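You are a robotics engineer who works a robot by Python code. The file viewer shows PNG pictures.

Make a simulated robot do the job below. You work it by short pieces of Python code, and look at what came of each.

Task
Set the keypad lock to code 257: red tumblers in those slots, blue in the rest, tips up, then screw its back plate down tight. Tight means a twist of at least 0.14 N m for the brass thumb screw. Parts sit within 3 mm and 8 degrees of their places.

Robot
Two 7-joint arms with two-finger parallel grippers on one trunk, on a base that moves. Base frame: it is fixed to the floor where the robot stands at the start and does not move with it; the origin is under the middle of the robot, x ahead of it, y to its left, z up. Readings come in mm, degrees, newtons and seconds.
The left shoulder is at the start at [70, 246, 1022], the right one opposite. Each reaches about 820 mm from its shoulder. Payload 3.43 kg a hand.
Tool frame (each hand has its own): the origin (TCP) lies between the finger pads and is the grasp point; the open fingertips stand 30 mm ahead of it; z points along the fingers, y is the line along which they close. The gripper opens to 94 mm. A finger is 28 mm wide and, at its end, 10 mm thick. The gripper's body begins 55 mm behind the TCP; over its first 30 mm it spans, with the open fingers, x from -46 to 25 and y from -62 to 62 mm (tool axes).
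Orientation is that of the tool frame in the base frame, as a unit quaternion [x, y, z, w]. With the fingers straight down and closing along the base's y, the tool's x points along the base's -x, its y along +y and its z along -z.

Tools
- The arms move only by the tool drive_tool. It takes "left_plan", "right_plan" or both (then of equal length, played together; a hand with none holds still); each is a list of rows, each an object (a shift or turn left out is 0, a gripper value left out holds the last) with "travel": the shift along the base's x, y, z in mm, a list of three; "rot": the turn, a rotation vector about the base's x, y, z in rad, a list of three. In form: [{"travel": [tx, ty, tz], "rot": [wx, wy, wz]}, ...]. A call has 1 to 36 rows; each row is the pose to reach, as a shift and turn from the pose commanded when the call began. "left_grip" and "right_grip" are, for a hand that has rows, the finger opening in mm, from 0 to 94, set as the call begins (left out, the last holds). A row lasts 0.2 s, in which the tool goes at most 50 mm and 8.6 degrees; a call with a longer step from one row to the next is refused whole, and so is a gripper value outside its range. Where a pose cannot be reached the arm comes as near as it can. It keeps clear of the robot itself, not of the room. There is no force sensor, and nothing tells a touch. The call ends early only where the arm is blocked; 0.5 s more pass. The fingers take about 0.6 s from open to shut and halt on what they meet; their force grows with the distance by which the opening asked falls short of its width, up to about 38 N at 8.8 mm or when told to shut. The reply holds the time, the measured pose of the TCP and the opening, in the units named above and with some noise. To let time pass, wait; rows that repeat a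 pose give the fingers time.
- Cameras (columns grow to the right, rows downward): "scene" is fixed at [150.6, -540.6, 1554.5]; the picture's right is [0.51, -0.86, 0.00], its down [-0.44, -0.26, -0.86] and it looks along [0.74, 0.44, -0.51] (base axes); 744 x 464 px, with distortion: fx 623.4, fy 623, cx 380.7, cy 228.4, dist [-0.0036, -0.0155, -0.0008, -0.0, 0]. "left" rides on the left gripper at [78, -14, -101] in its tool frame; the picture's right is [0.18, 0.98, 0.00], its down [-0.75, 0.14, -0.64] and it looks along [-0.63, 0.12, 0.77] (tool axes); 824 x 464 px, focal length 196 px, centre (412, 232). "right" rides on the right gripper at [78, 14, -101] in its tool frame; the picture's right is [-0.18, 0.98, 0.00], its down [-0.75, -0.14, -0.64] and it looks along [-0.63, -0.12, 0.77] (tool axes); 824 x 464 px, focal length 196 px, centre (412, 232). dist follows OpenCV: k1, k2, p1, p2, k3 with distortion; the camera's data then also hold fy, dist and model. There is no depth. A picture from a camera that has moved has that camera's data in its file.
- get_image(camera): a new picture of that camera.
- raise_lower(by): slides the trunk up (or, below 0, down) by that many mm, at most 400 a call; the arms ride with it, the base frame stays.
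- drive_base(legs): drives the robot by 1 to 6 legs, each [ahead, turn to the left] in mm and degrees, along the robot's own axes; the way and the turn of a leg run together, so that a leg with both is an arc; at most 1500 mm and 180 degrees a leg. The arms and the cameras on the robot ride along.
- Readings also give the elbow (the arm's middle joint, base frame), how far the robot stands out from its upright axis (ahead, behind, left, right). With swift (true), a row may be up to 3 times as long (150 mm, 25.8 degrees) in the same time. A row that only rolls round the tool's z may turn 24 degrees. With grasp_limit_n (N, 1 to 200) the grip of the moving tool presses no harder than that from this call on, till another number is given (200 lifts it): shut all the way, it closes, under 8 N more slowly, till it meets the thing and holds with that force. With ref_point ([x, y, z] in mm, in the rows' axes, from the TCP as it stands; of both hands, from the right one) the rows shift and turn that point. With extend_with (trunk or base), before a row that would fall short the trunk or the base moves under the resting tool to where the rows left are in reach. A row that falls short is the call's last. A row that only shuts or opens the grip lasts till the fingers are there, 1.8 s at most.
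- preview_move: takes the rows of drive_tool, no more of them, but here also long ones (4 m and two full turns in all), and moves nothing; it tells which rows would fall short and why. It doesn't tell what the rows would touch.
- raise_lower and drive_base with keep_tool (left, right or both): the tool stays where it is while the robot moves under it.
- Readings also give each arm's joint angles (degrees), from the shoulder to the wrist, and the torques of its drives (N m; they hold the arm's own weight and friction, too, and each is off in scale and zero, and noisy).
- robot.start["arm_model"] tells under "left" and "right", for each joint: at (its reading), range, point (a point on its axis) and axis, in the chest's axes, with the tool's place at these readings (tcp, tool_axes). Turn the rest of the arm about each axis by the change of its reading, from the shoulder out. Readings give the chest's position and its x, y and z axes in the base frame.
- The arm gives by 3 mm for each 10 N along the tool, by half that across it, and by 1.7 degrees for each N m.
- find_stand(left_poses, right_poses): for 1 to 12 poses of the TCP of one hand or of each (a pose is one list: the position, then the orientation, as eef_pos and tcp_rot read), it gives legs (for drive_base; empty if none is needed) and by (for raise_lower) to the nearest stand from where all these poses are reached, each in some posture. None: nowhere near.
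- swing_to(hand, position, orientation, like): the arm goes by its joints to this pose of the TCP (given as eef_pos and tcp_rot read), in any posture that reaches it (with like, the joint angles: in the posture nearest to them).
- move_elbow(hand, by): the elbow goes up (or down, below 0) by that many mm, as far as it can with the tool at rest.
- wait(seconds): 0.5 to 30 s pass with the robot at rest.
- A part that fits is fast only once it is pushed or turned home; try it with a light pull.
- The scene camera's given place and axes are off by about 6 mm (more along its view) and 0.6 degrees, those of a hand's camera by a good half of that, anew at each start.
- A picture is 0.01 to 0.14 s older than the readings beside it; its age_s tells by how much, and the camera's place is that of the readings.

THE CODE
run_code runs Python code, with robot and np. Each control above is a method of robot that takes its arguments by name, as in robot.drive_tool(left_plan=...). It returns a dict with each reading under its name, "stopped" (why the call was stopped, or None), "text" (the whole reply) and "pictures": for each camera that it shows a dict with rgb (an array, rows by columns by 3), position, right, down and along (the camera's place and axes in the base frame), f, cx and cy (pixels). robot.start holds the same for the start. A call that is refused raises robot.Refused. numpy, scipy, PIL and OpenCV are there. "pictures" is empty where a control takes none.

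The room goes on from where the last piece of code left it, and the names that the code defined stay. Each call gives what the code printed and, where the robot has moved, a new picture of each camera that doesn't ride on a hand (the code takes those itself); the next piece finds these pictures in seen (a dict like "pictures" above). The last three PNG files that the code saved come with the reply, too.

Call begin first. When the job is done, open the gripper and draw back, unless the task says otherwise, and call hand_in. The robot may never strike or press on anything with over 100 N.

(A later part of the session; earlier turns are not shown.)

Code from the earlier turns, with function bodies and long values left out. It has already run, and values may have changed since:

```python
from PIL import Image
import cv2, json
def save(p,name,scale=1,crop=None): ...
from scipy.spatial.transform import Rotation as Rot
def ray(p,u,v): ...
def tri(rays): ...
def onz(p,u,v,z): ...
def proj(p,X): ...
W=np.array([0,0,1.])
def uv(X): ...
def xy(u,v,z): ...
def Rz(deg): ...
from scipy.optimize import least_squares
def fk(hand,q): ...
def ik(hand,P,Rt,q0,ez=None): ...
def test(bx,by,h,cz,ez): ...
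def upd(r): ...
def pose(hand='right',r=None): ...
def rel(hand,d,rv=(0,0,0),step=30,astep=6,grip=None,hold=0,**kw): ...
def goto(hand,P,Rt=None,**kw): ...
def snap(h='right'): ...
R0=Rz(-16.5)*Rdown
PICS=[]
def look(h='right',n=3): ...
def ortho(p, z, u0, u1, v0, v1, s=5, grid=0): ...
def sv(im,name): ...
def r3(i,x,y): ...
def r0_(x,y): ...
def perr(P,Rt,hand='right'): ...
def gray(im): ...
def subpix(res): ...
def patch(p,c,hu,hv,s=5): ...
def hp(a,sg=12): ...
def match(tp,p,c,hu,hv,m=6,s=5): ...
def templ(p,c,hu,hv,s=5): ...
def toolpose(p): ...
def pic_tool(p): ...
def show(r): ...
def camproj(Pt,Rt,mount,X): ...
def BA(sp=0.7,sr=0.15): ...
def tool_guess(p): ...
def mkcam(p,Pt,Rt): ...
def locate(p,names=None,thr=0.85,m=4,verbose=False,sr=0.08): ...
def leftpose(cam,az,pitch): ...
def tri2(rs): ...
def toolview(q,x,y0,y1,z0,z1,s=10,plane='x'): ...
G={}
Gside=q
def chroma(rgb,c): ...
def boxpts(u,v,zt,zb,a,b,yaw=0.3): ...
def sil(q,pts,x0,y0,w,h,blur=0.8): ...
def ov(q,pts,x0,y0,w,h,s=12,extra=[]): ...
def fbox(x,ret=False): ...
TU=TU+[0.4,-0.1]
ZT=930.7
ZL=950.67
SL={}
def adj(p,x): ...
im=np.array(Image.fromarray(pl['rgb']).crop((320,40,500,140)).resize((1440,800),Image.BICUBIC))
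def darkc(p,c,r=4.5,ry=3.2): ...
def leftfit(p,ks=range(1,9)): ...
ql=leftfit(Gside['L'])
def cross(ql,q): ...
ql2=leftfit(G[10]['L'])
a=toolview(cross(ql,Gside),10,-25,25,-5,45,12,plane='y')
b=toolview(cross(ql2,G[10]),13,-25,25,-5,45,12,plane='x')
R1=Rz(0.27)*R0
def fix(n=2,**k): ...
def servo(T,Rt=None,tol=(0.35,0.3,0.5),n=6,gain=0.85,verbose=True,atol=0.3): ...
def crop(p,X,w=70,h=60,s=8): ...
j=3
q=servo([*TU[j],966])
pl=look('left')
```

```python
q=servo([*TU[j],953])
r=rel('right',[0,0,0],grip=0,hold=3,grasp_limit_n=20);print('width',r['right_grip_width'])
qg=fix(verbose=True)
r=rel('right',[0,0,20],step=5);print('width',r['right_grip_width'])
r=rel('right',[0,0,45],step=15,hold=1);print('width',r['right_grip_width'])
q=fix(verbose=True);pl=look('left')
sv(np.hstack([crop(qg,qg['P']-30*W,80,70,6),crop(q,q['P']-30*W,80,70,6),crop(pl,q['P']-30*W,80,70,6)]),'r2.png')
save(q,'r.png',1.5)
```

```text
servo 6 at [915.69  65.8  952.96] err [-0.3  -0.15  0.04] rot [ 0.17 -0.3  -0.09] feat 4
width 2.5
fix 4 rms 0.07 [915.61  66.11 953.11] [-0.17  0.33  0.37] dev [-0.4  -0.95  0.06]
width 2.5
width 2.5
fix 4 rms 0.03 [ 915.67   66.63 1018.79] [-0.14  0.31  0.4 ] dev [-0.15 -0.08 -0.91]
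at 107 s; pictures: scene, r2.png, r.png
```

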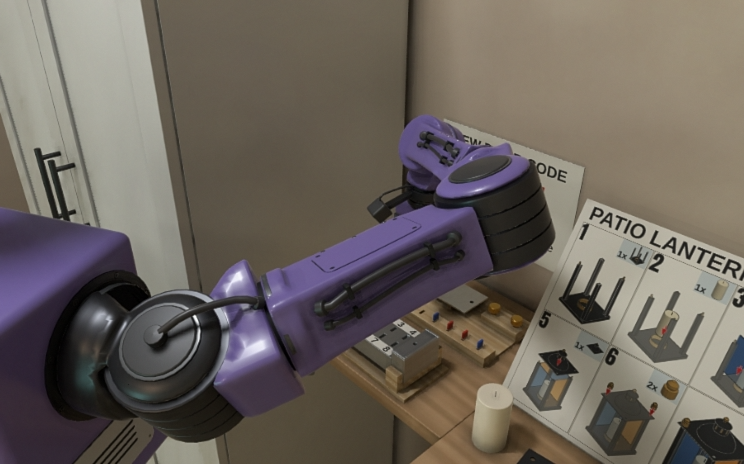

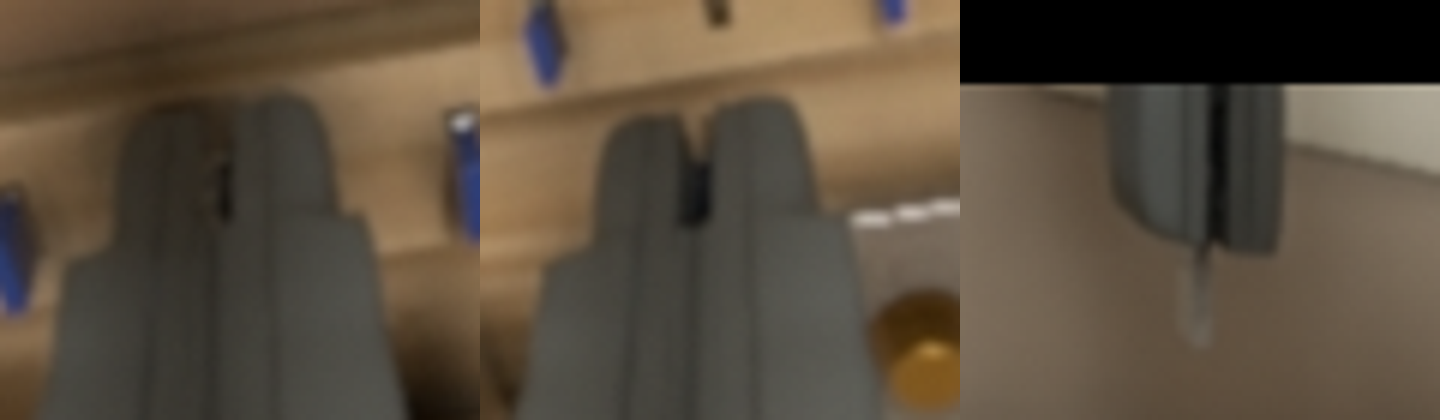

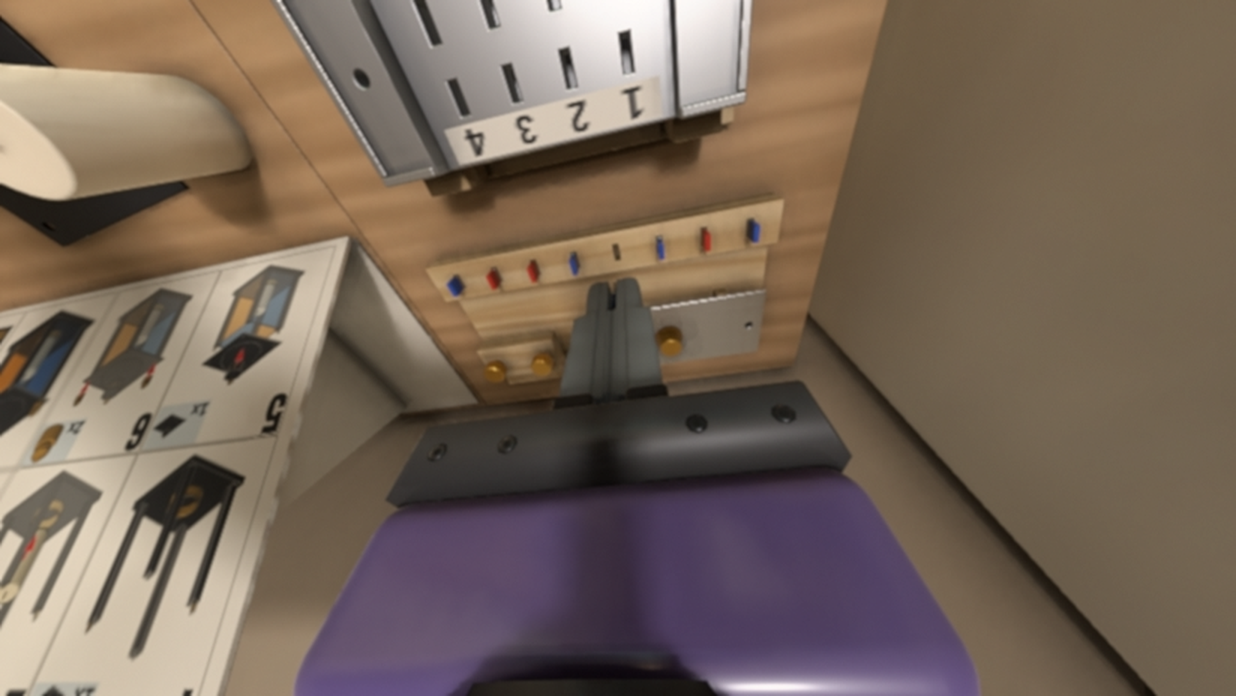

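```python
goto('right',xy(795,50,1020),Rz(65)*R0,hold=2)
qa=fix(n=3,verbose=True);la=look('left',5)
goto('right',xy(795,50,1020),Rz(-25)*R0,hold=2)
qb=fix(n=3,verbose=True);lb=look('left',5)
la_=leftfit(la);lb_=leftfit(lb)
a=toolview(cross(la_,qa),1.5,-25,25,15,60,12,plane='y')
b=toolview(cross(lb_,qb),5,-25,25,15,60,12,plane='x')
def stretch(a): return np.clip((a.astype(float)-30)*2,0,255).astype(np.uint8)
sv(stretch(np.hstack([a,b])),'t.png')
```

```text
fix 5 rms 0.04 [ 794.8    50.48 1018.32] [ 0.17 -0.3  64.62] dev [0.7  0.05 0.31]
fix 6 rms 0.02 [ 795.62   49.54 1020.24] [ -0.04  -0.19 -24.79] dev [-0.03  0.15 -0.3 ]
left fit [-1.04  1.92  2.73] [ 0.02 -0.01 -0.79] 0.11008229701553836
left fit [-1.17  1.    2.28] [ 0.02 -0.12 -0.54] 0.20067000931894577
at 114 s; pictures: scene, t.png
```

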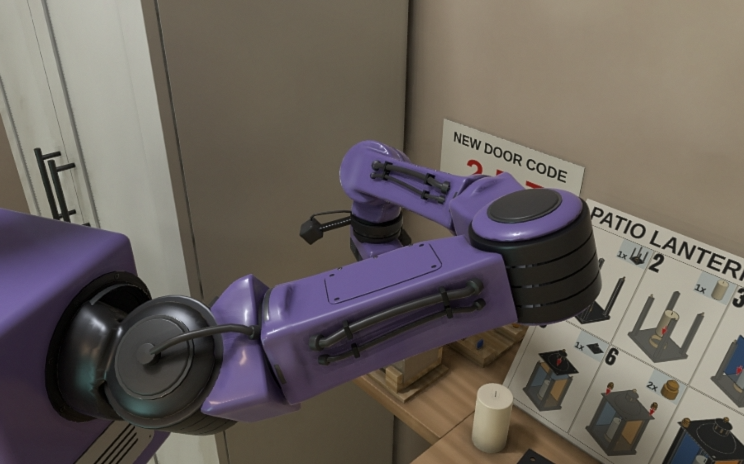

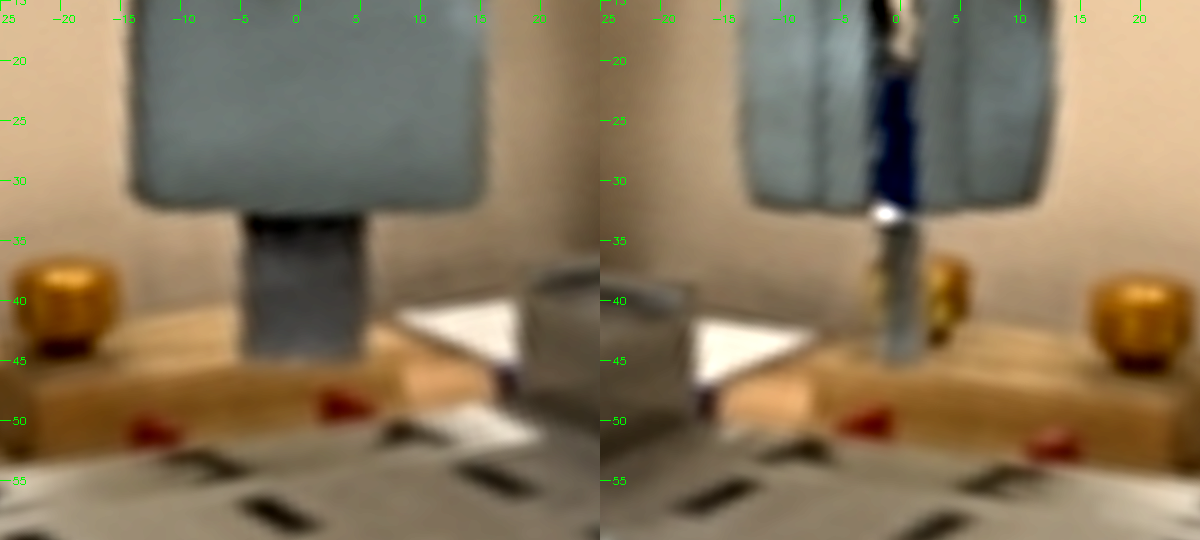

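```python
k=6;off=0.25
goto('right',xy(SL[k][0]+off,SL[k][1],1008),R1,hold=1)
q=servo([SL[k][0]+off,SL[k][1],998],tol=(0.35,0.3,0.6),atol=0.4)
def two(q,name='r2.png',X=None,w=90,h=70,s=7):
    pl=look('left');X=q['P']-36*W if X is None else X
    sv(np.hstack([crop(q,X,w,h,s),crop(pl,X,w,h,s)]),name);return pl
pl=two(q)
```

```text
servo 5 at [798.9   62.98 997.91] err [-0.18  0.    0.09] rot [-0.15  0.07 -0.09] feat 6
at 118 s; pictures: scene, r2.png
```

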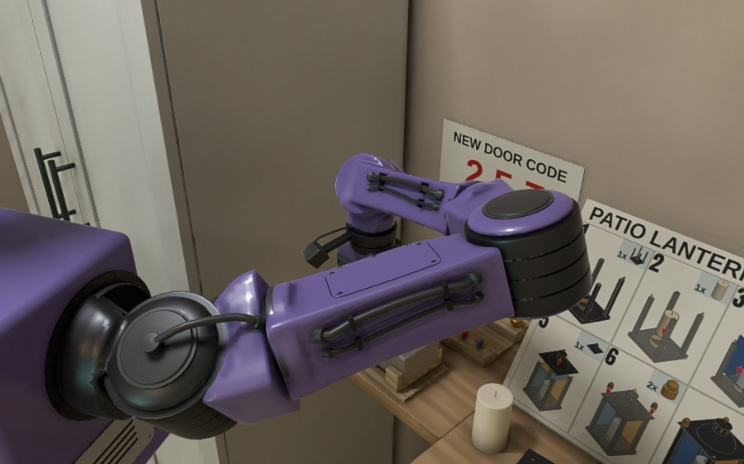

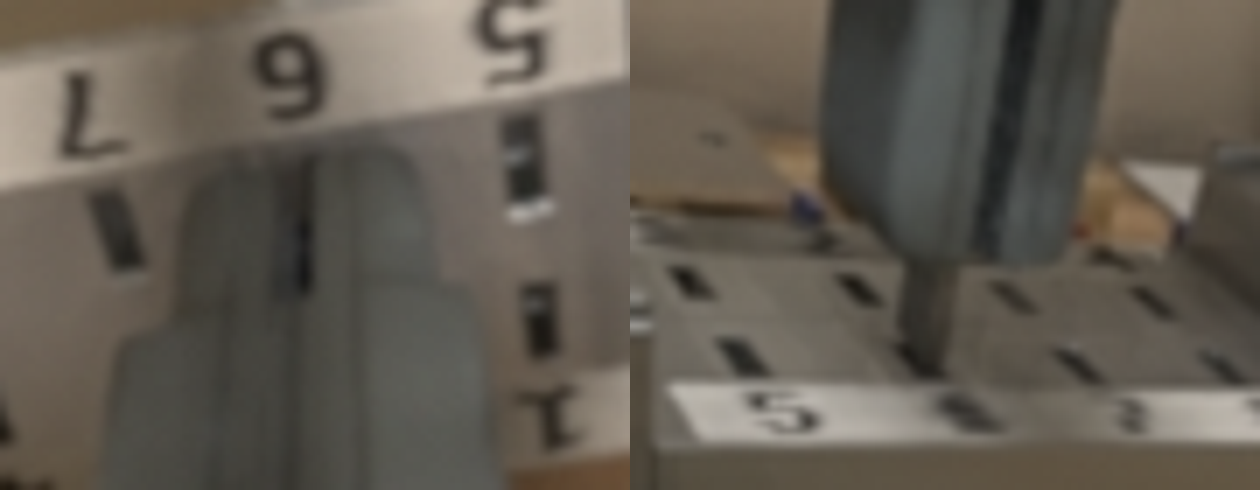

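```python
for dz in [-5,-5,-4]:
    r=rel('right',[0,0,dz],step=2.5,hold=1);q=fix(verbose=True);print(r['right_joint torques'],r['right_grip_width'])
pl=two(q)
```

```text
fix 6 rms 0.04 [798.7   63.2  991.88] [-0.06  0.05  0.33] dev [-0.12  0.64 -0.08]
[12.17, -3.66, 8.91, -0.51, 0.33, 0.28, -0.02] 2.5
fix 6 rms 0.03 [798.7   62.99 988.1 ] [ 0.21 -0.03  0.37] dev [ 0.9  -0.71  0.2 ]
[12.36, -3.19, 8.46, -0.75, 0.15, 0.15, -0.04] 2.5
fix 5 rms 0.05 [799.12  63.05 983.78] [ 0.13 -0.02  0.38] dev [0.26 0.53 0.29]
[12.45, -4.56, 8.63, 0.01, 0.15, 0.52, 0.06] 2.5
at 120 s; pictures: scene, r2.png
```

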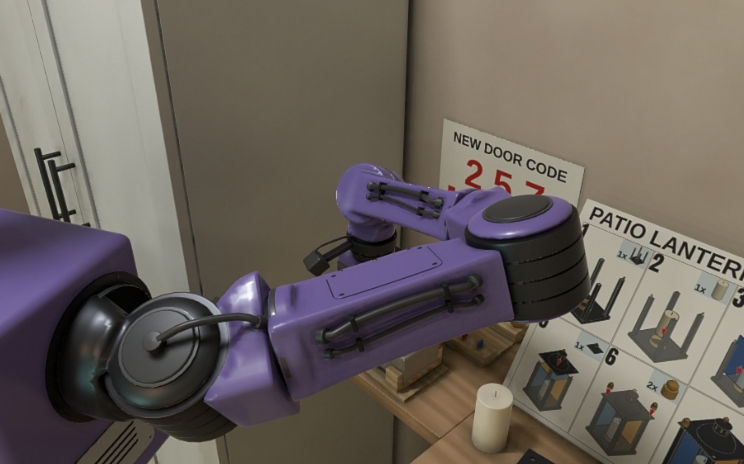

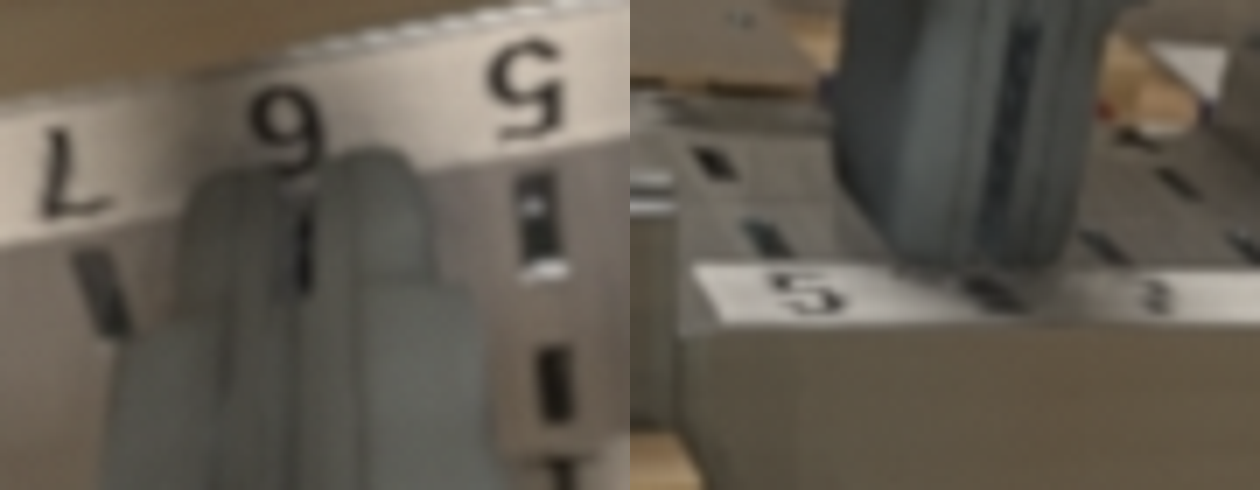

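```python
r=rel('right',[0,0,0],grip=8,hold=3);print(r['right_grip_width'])
r=rel('right',[0,0,30],step=8)
r=goto('right',xy(850,60,1015),R1,hold=1,grip=14)
q=fix(verbose=True)
pl=two(q,X=xy(*SL[6],955))
ql=leftfit(pl,[1,3,4,5,7,8])
c=proj(ql,xy(*SL[6],955)).astype(int);c2=proj(q,xy(*SL[6],955)).astype(int)
sv(np.hstack([ov(ql,boxpts(*SL[6],959,ZL,5.2,1.7),c[0]-20,c[1]-20,40,40,14),ov(q,boxpts(*SL[6],959,ZL,5.2,1.7),c2[0]-20,c2[1]-20,40,40,14)]),'t.png')
```

```text
7.8
fix 8 rms 0.02 [ 849.07   58.79 1015.42] [0.06 0.11 0.37] dev [-0.05 -0.47 -0.15]
left fit [-0.37  1.39  1.76] [-0.1  -0.13 -0.56] 0.12890324975060322
at 123 s; pictures: scene, r2.png, t.png
```

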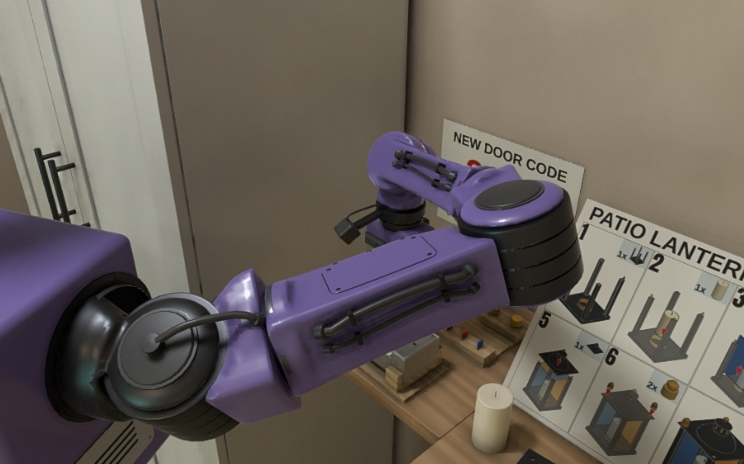

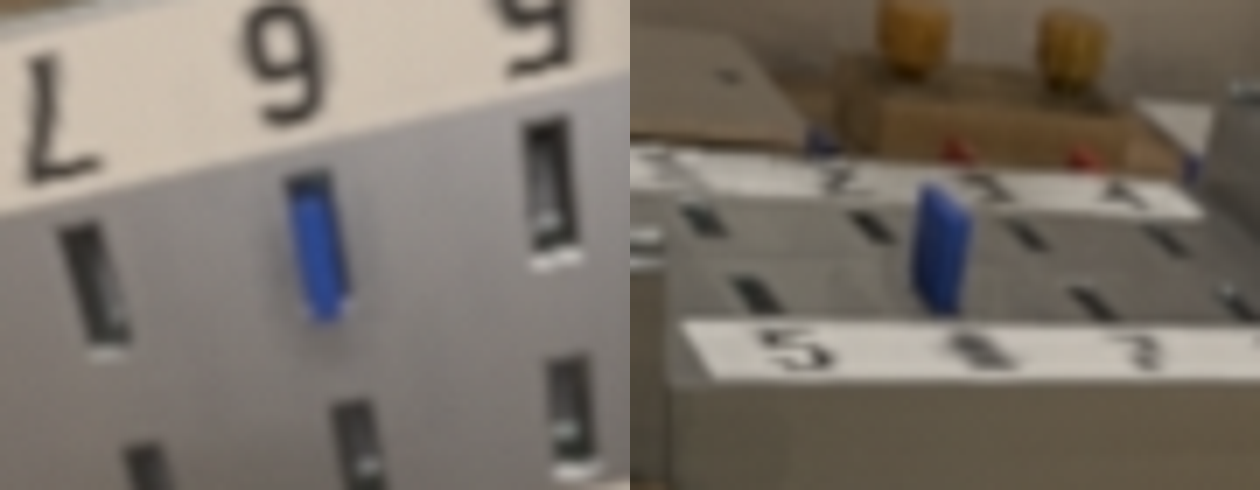

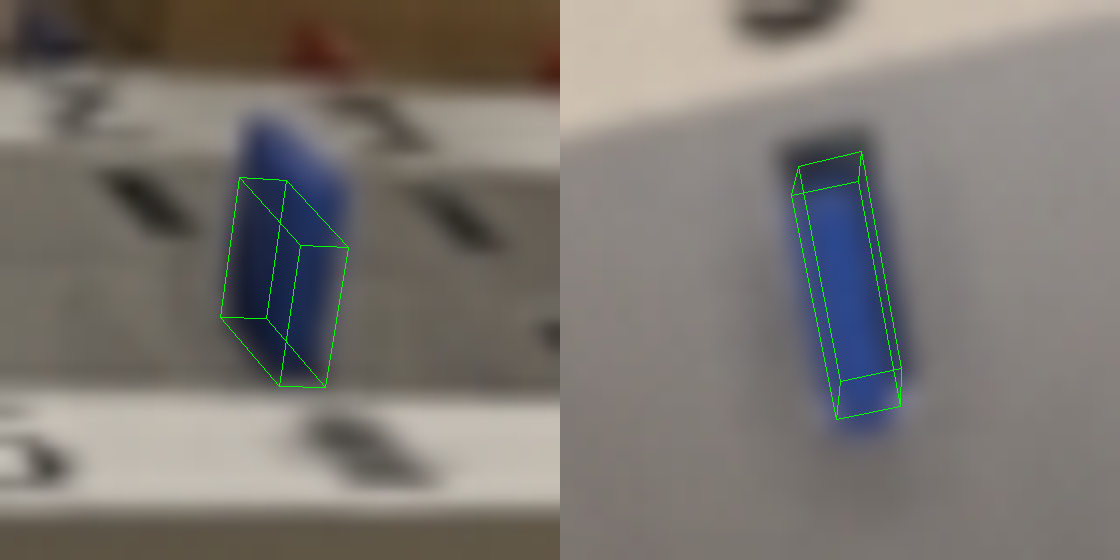

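```python
QS={i:locate(PICS[i]) for i in [1,4,5,6,9,11,12,13,39,40,41]}
for nm,c in [('L',(810,116)),('R',(810.5,-15))]:
    rs=[];ims=[]
    for i,q in QS.items():
        im=ortho(q,963,c[0]-9,c[0]+9,c[1]-9,c[1]+9,6);ims.append(im)
        g=cv2.GaussianBlur(gray(im),(0,0),2);w=np.clip(np.median(g)*0.7-g,0,None);w=np.minimum(w,w.max()*0.4)
        if w.sum()<1 or g.min()<2:continue
        gx,gy=np.meshgrid(np.arange(108)+.5,np.arange(108)+.5)
        X=xy(c[0]+9-(gy*w).sum()/w.sum()/6,c[1]+9-(gx*w).sum()/w.sum()/6,963)
        rs.append(ray(q,*proj(q,X)))
    X,e=tri(rs);print(nm,uv(X),np.array(e))
    rs=[r_ for r_,ee in zip(rs,e) if ee<max(0.5,np.median(e)*1.5)];X,e=tri(rs);print(nm,uv(X),np.array(e))
    sv(np.hstack(ims),f'h{nm}.png')
sv(np.vstack([np.hstack([ortho(QS[i],963,770,850,95,135,7,5) for i in (12,39,1,9)]),np.hstack([ortho(QS[i],963,770,850,-35,5,7,5) for i in (9,40,41,12)])]),'o1.png')
```

```text
L [809.64 117.33 962.57] [0.02 0.05 0.02 0.03 0.07 0.04 0.04 0.02 0.09 0.03 0.09]
L [809.64 117.33 962.57] [0.02 0.05 0.02 0.03 0.07 0.04 0.04 0.02 0.09 0.03 0.09]
R [809.75 -16.49 963.28] [0.36 0.24 0.45 0.33 0.41 3.39 0.55 0.3  0.49 0.31 0.44]
R [810.14 -16.62 962.55] [0.1  0.08 0.09 0.14 0.1  0.16 0.01 0.11 0.06 0.09]
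at 123 s; pictures: hL.png, hR.png, o1.png
```

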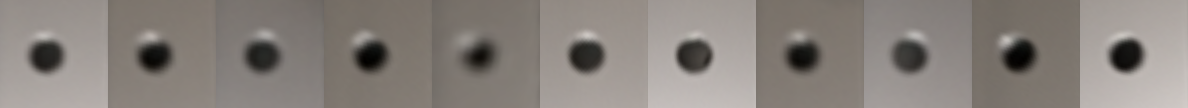

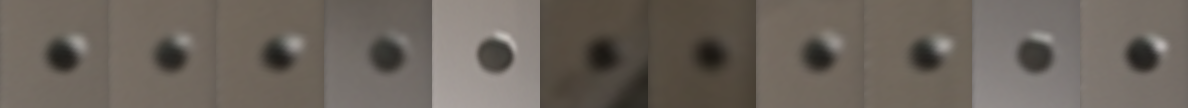

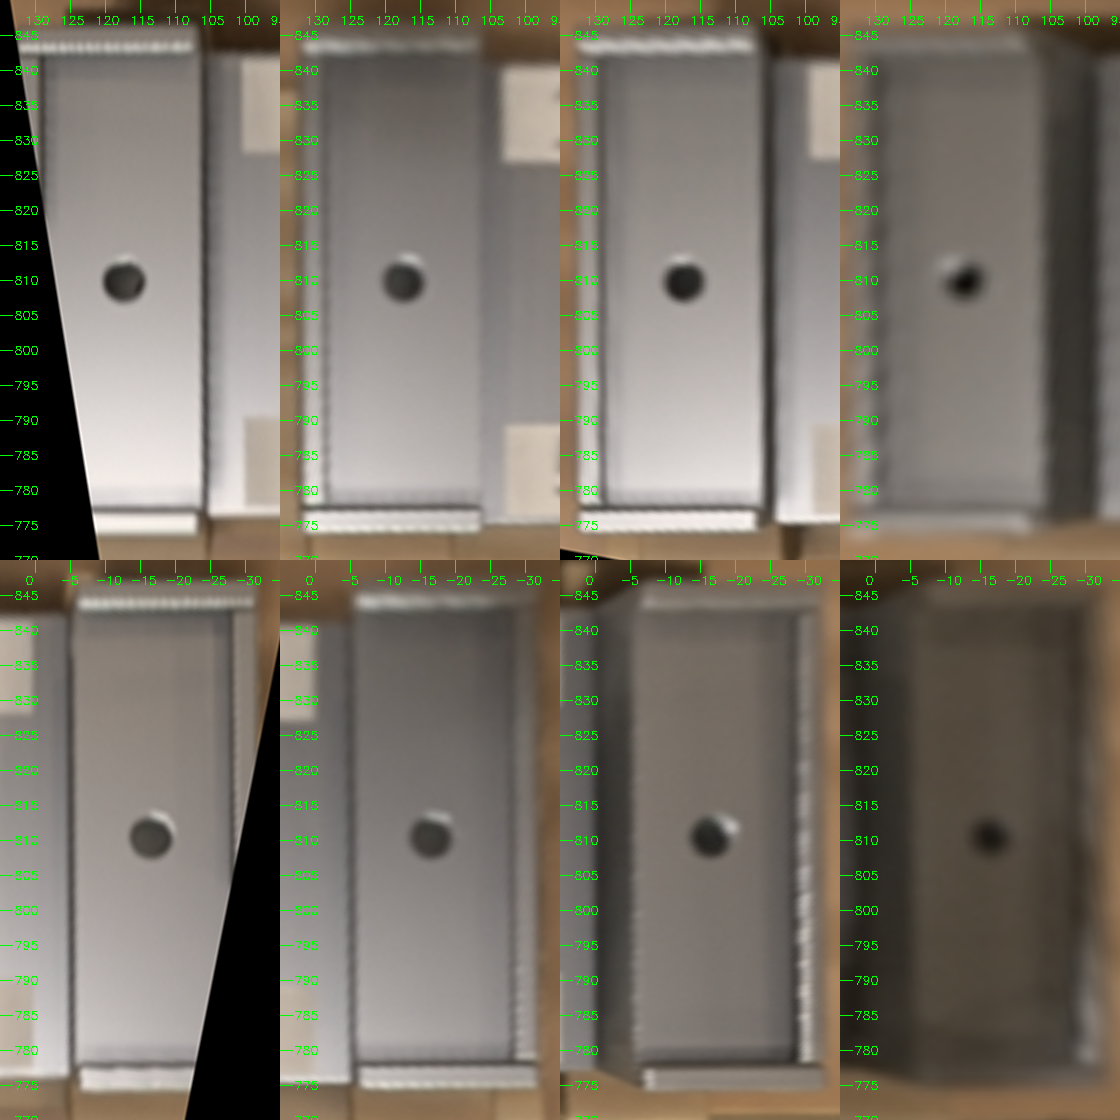

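```python
HL=np.array([809.65,117.33]);HR=np.array([810.2,-16.6])
def pick(j,Rt=None):
    Rt=R1 if Rt is None else Rt
    goto('right',xy(*TU[j],1015),Rt,grip=14)
    goto('right',xy(*TU[j],967),Rt,hold=1,step=20)
    q=servo([*TU[j],965],Rt,tol=(1,0.8,1.5),n=3,atol=0.6)
    assert len(q.get('used',[]))>=2
    q=servo([*TU[j],953],Rt,tol=(0.5,0.4,0.6),n=5,atol=0.6)
    r=rel('right',[0,0,0],grip=0,hold=3,grasp_limit_n=20)
    qg=fix(verbose=True);w0=r['right_grip_width']
    r=rel('right',[0,0,15],step=5)
    r=rel('right',[0,0,52],step=18);print('width',w0,r['right_grip_width'])
    assert 1.8<r['right_grip_width']<3.5
    t=uv(qg['P']);return t[0]-TU[j][0],t[2]-953,qg
def hover(k,off,dz=0):
    goto('right',xy(SL[k][0]+off,SL[k][1],1020),R1)
    goto('right',xy(SL[k][0]+off,SL[k][1],1001),R1,step=10,hold=1)
    return servo([SL[k][0]+off,SL[k][1],998.3+dz],tol=(0.4,0.3,0.7),atol=0.5,n=8)
def insert(q,zend):
    z=uv(q['P'])[2]
    r=rel('right',[0,0,-6],step=2.5,hold=1);q=fix(verbose=True)
    assert abs(uv(q['P'])[2]-(z-6))<1.5
    r=rel('right',[0,0,zend-uv(q['P'])[2]],step=2.5,hold=1);q=fix(verbose=True);print(r['right_joint torques'],r['right_grip_width'])
    return q
def release(k):
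    r=rel('right',[0,0,0],grip=8,hold=3)
    r=rel('right',[0,0,33],step=8)
    r=goto('right',xy(850,60,1016),R1,hold=1,grip=14)
    q=fix(verbose=True);pl=look('left');return q,pl
DONE=[6]
def showlock(q,pl,name='r2.png'):
    a=np.array(Image.fromarray(pl['rgb']).crop((340,55,490,130)).resize((1200,600),Image.BICUBIC))
    b=ortho(q,ZL,772,848,-25,125,8)
    sv(np.vstack([a,b]),name)
off,dz,qg=pick(2);q=hover(3,off,dz);pl=two(q,'a.png')
```

```text
servo 1 at [915.76  96.15 965.4 ] err [-0.5 -0.5 -0.4] rot [-0.11  0.37 -0.06] feat 4
servo 4 at [915.66  95.39 953.48] err [-0.4   0.26 -0.48] rot [-0.39  0.01 -0.07] feat 4
fix 4 rms 0.04 [915.36  94.99 953.09] [0.51 0.05 0.33] dev [ 0.54 -0.91  0.47]
width 2.5 2.5
servo 3 at [821.49  37.78 998.84] err [ 0.15  0.23 -0.45] rot [-0.03  0.05 -0.07] feat 6
at 136 s; pictures: scene, a.png
```

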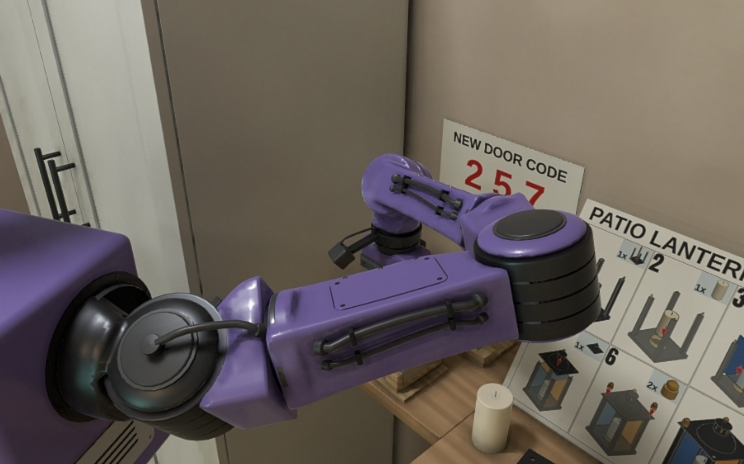

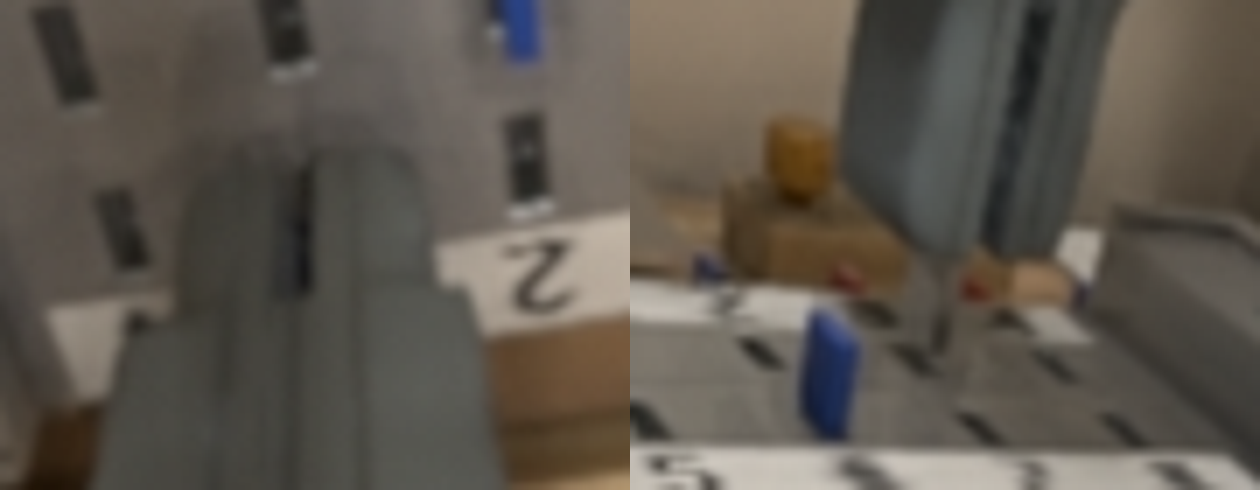

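```python
pl=look('left',8)
ql=leftfit(pl,[1,2,4,5,7,8])
def heldbox(q,off,dz=0):
    return np.array([q['P']+q['Rt'].apply([off+x,y,z]) for x in(-5.1,5.1) for y in(-1.6,1.6) for z in(30,45.3+dz)])
def heldview(q,ql,off,dz,k,name='t.png'):
    c=proj(ql,q['P']-42*W).astype(int)
    e=dict(ql);a=ql['rgb'][c[1]-22:c[1]+22,c[0]-22:c[0]+22].astype(float);lo,hi=np.percentile(a,2),np.percentile(a,85)
    e['rgb']=np.clip((ql['rgb'].astype(float)-lo)*220/(hi-lo),0,255).astype(np.uint8)
    im=ov(e,heldbox(q,off,dz),c[0]-22,c[1]-22,44,44,14,extra=[boxpts(*SL[k],ZL,ZL,6,2.3)])
    b=np.array(Image.fromarray(e['rgb']).crop((c[0]-22,c[1]-22,c[0]+22,c[1]+22)).resize((616,616),Image.BICUBIC))
    sv(np.hstack([im,b]),name)
heldview(q,ql,off,dz,3)
```

```text
left fit [-2.88  1.28  2.69] [ 0.07 -0.22 -0.45] 0.0564986624251149
at 136 s; pictures: t.png
```

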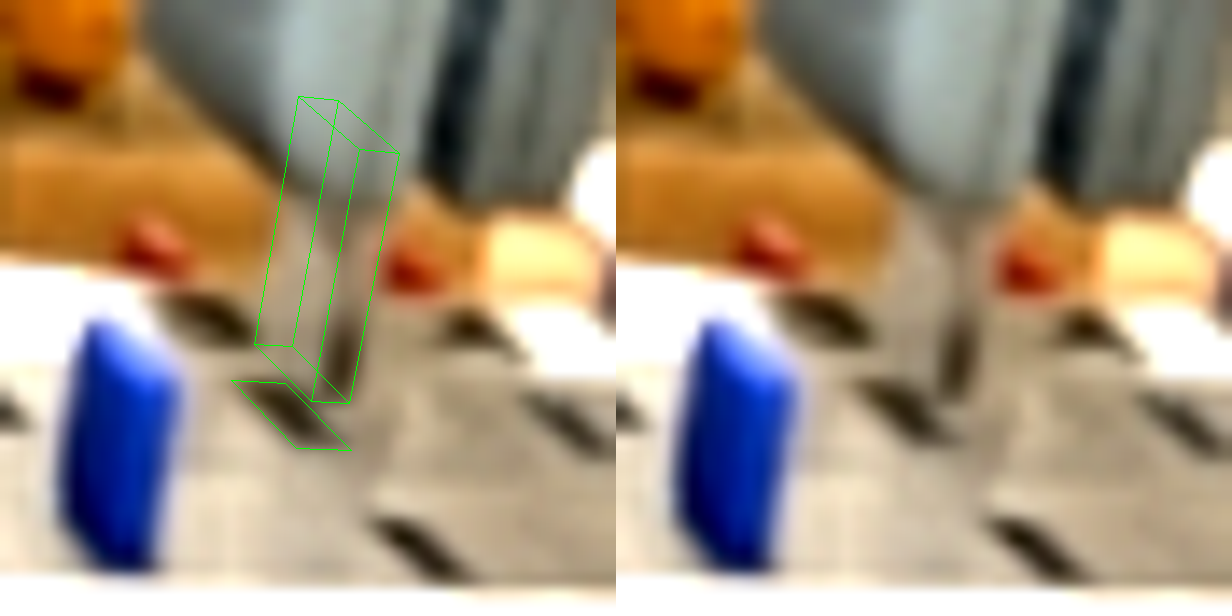

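```python
q=insert(q,982.2)
q,pl=release(3);DONE.append(3);showlock(q,pl)
def seatview(pl,ks,name='t.png',zt=962.6):
    free=[k for k in range(1,9) if k not in DONE]
    ql=leftfit(pl,free) if len(free)>=4 else None
    ims=[]
    for k in ks:
        c=proj(ql,xy(*SL[k],957)).astype(int);ims.append(ov(ql,boxpts(*SL[k],zt,ZL,5.2,1.7),c[0]-16,c[1]-18,32,36,14))
    sv(np.hstack(ims),name)
seatview(pl,[6,3])
```

```text
fix 6 rms 0.03 [822.12  38.15 993.71] [ 0.01 -0.05  0.36] dev [ 0.36 -0.16  0.24]
fix 6 rms 0.03 [822.18  38.23 983.19] [-0.01 -0.19  0.33] dev [-0.42 -0.8   0.36]
[9.97, -4.78, 7.06, 0.41, 0.38, 0.38, -0.04] 2.5
fix 8 rms 0.02 [ 849.55   62.07 1016.55] [-0.09  0.01  0.33] dev [0.71 0.03 0.2 ]
left fit [-0.07  1.62  2.25] [-0.12  0.03 -0.65] 0.15978847786765668
at 142 s; pictures: scene, r2.png, t.png
```

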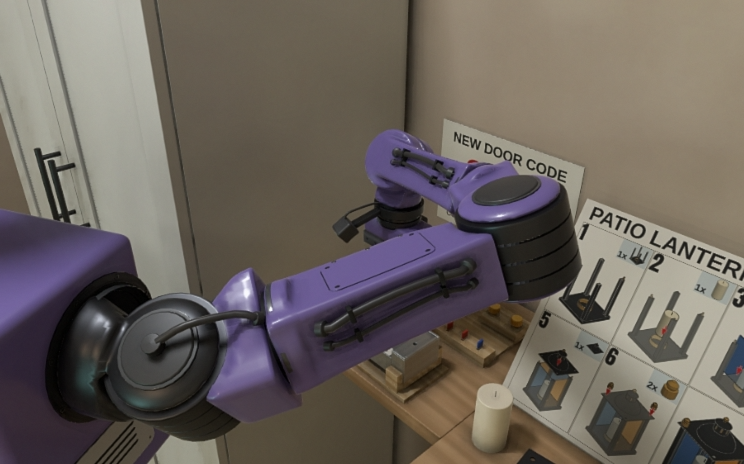

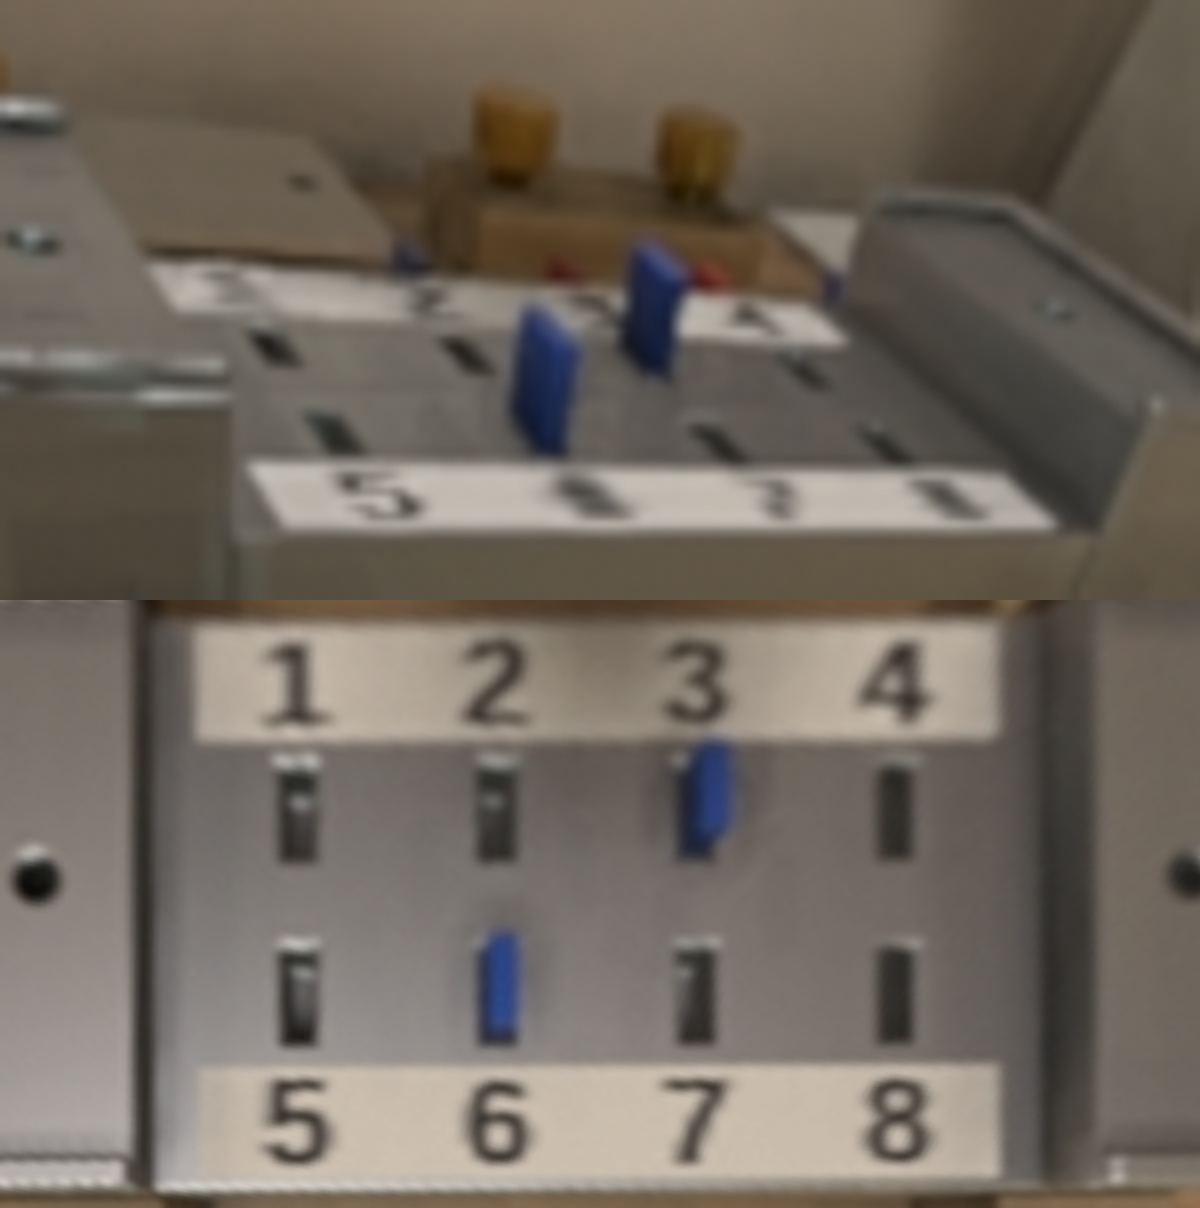

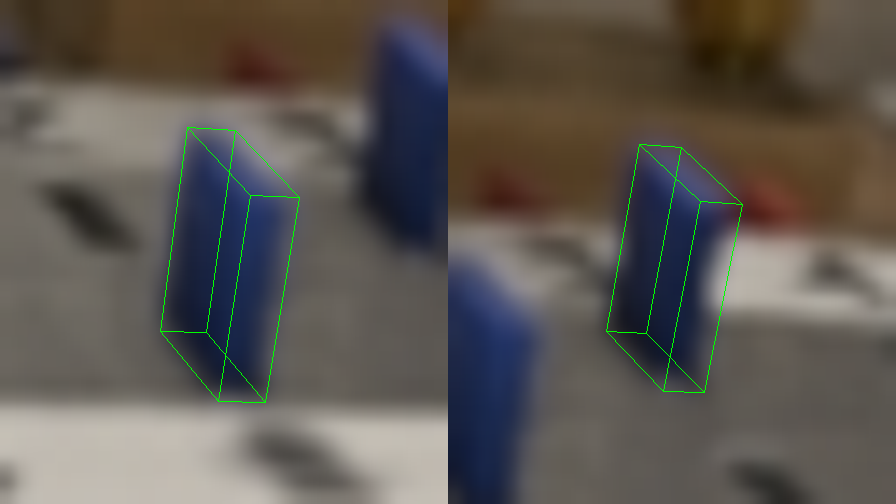

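```python
def do(j,k):
    off,dz,qg=pick(j);print('off',off,dz)
    q=hover(k,off,dz)
    e=uv(q['P'])[:2]-[SL[k][0]+off,SL[k][1]]
    assert np.abs(e).max()<0.7 and len(q['used'])>=3
    q=insert(q,984+dz)
    assert abs(uv(q['P'])[2]-984-dz)<1.6
    q,pl=release(k);DONE.append(k);return q,pl
q,pl=do(1,5);showlock(q,pl,'a.png')
q,pl=do(0,1);showlock(q,pl,'b.png')
```

```text
servo 1 at [915.2  125.68 964.89] err [-0.07 -0.03  0.11] rot [ 0.15 -0.08 -0.03] feat 4
servo 2 at [915.19 125.39 952.55] err [-0.06  0.26  0.45] rot [-0.31  0.4  -0.01] feat 4
fix 4 rms 0.02 [915.38 125.78 952.62] [ 0.32 -0.39  0.27] dev [ 0.4  -0.82 -0.1 ]
width 2.7 2.7
off 0.24558000392516988 -0.3781218234705648
servo 4 at [798.33  87.97 997.36] err [ 0.26 -0.12  0.56] rot [-0.1   0.21  0.32] feat 5
fix 5 rms 0.03 [798.98  87.93 992.05] [ 0.04 -0.24 -0.13] dev [-0.14 -0.05 -0.33]
fix 5 rms 0.03 [798.75  88.01 984.04] [ 0.05 -0.23 -0.13] dev [ 0.4  -0.04  0.67]
[13.01, -2.73, 8.38, -0.91, -0.03, 0.16, -0.02] 2.7
fix 8 rms 0.02 [ 849.99   60.26 1015.54] [-0.25  0.22  0.37] dev [ 1.09 -0.38  0.09]
servo 1 at [915.44 155.33 965.12] err [-0.44  0.32 -0.12] rot [-0.23  0.2  -0.05] feat 4
servo 3 at [914.93 155.98 953.44] err [ 0.07 -0.33 -0.44] rot [-0.19  0.24 -0.02] feat 4
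fix 4 rms 0.02 [915.05 155.85 953.9 ] [ 0.13 -0.26  0.29] dev [ 0.92 -1.35  0.2 ]
width 2.4 2.4
off 0.053148402720580634 0.9000076218906088
servo 3 at [821.47  87.58 998.81] err [-0.12  0.17  0.39] rot [-0.1  -0.14 -0.02] feat 6
fix 5 rms 0.03 [820.15  87.62 996.08] [ 0.13 -0.    0.3 ] dev [ 1.03 -0.21  0.34]
Traceback (most recent call last):
  File "code38", line 11, in <module>
    q,pl=do(0,1);showlock(q,pl,'b.png')
         ~~^^^^^
  File "code38", line 7, in do
    q=insert(q,984+dz)
  File "code35", line 23, in insert
    assert abs(uv(q['P'])[2]-(z-6))<1.5
           ^^^^^^^^^^^^^^^^^^^^^^^^^^^^
AssertionError
at 175 s; pictures: scene, a.png
```

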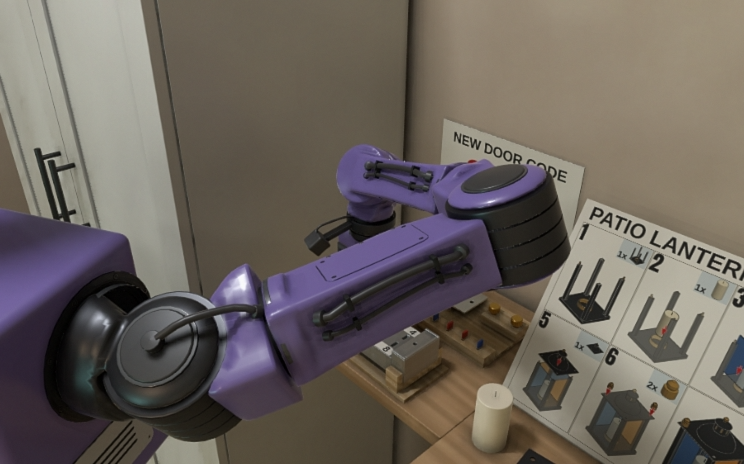

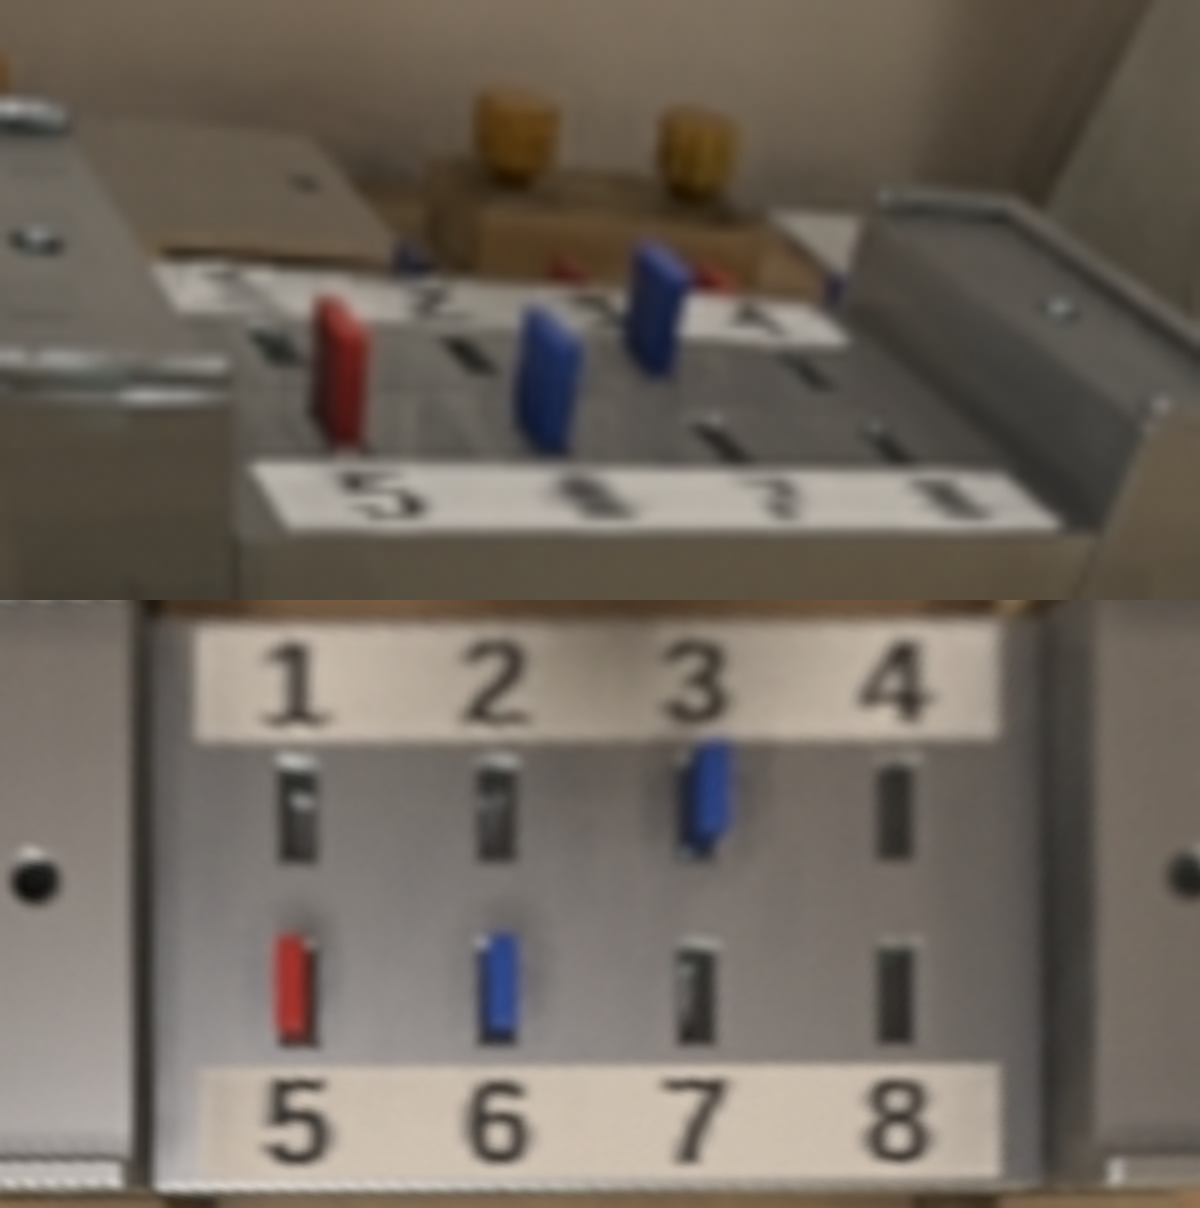

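```python
pl0=look('left',4);q0=PICS[-2]
r=rel('right',[0,0,8],step=3,hold=1);print(r['right_grip_width'])
q=fix(verbose=True);pl=look('left',6);ql=leftfit(pl,[2,4,7,8])
heldview(q,ql,0.05,0.9,1,'a.png')
r=rel('right',[0,0,20],step=8)
goto('right',xy(795,50,1024),Rz(65)*R0,hold=2)
qa=fix(n=3,verbose=True);la=look('left',6);la_=leftfit(la,[2,4,7,8])
a=toolview(cross(la_,qa),1.5,-25,25,15,60,12,plane='y')
sv(np.hstack([stretch(a),cv2.resize(crop(pl0,xy(*SL[1],958),44,44,14),(540,540))]),'t.png')
```

```text
2.4
fix 5 rms 0.04 [ 820.32   87.52 1000.98] [ 0.16 -0.03  0.36] dev [-0.03  0.04 -0.51]
left fit [-1.81  0.12  1.38] [-0.11 -0.26  0.08] 0.05370540525221292
fix 6 rms 0.03 [ 794.19   50.24 1025.3 ] [ 0.29 -0.35 64.87] dev [-0.19  0.64 -1.11]
left fit [-2.88  1.05  1.82] [-0.   -0.28 -0.11] 0.12373526456718376
at 180 s; pictures: scene, a.png, t.png
```

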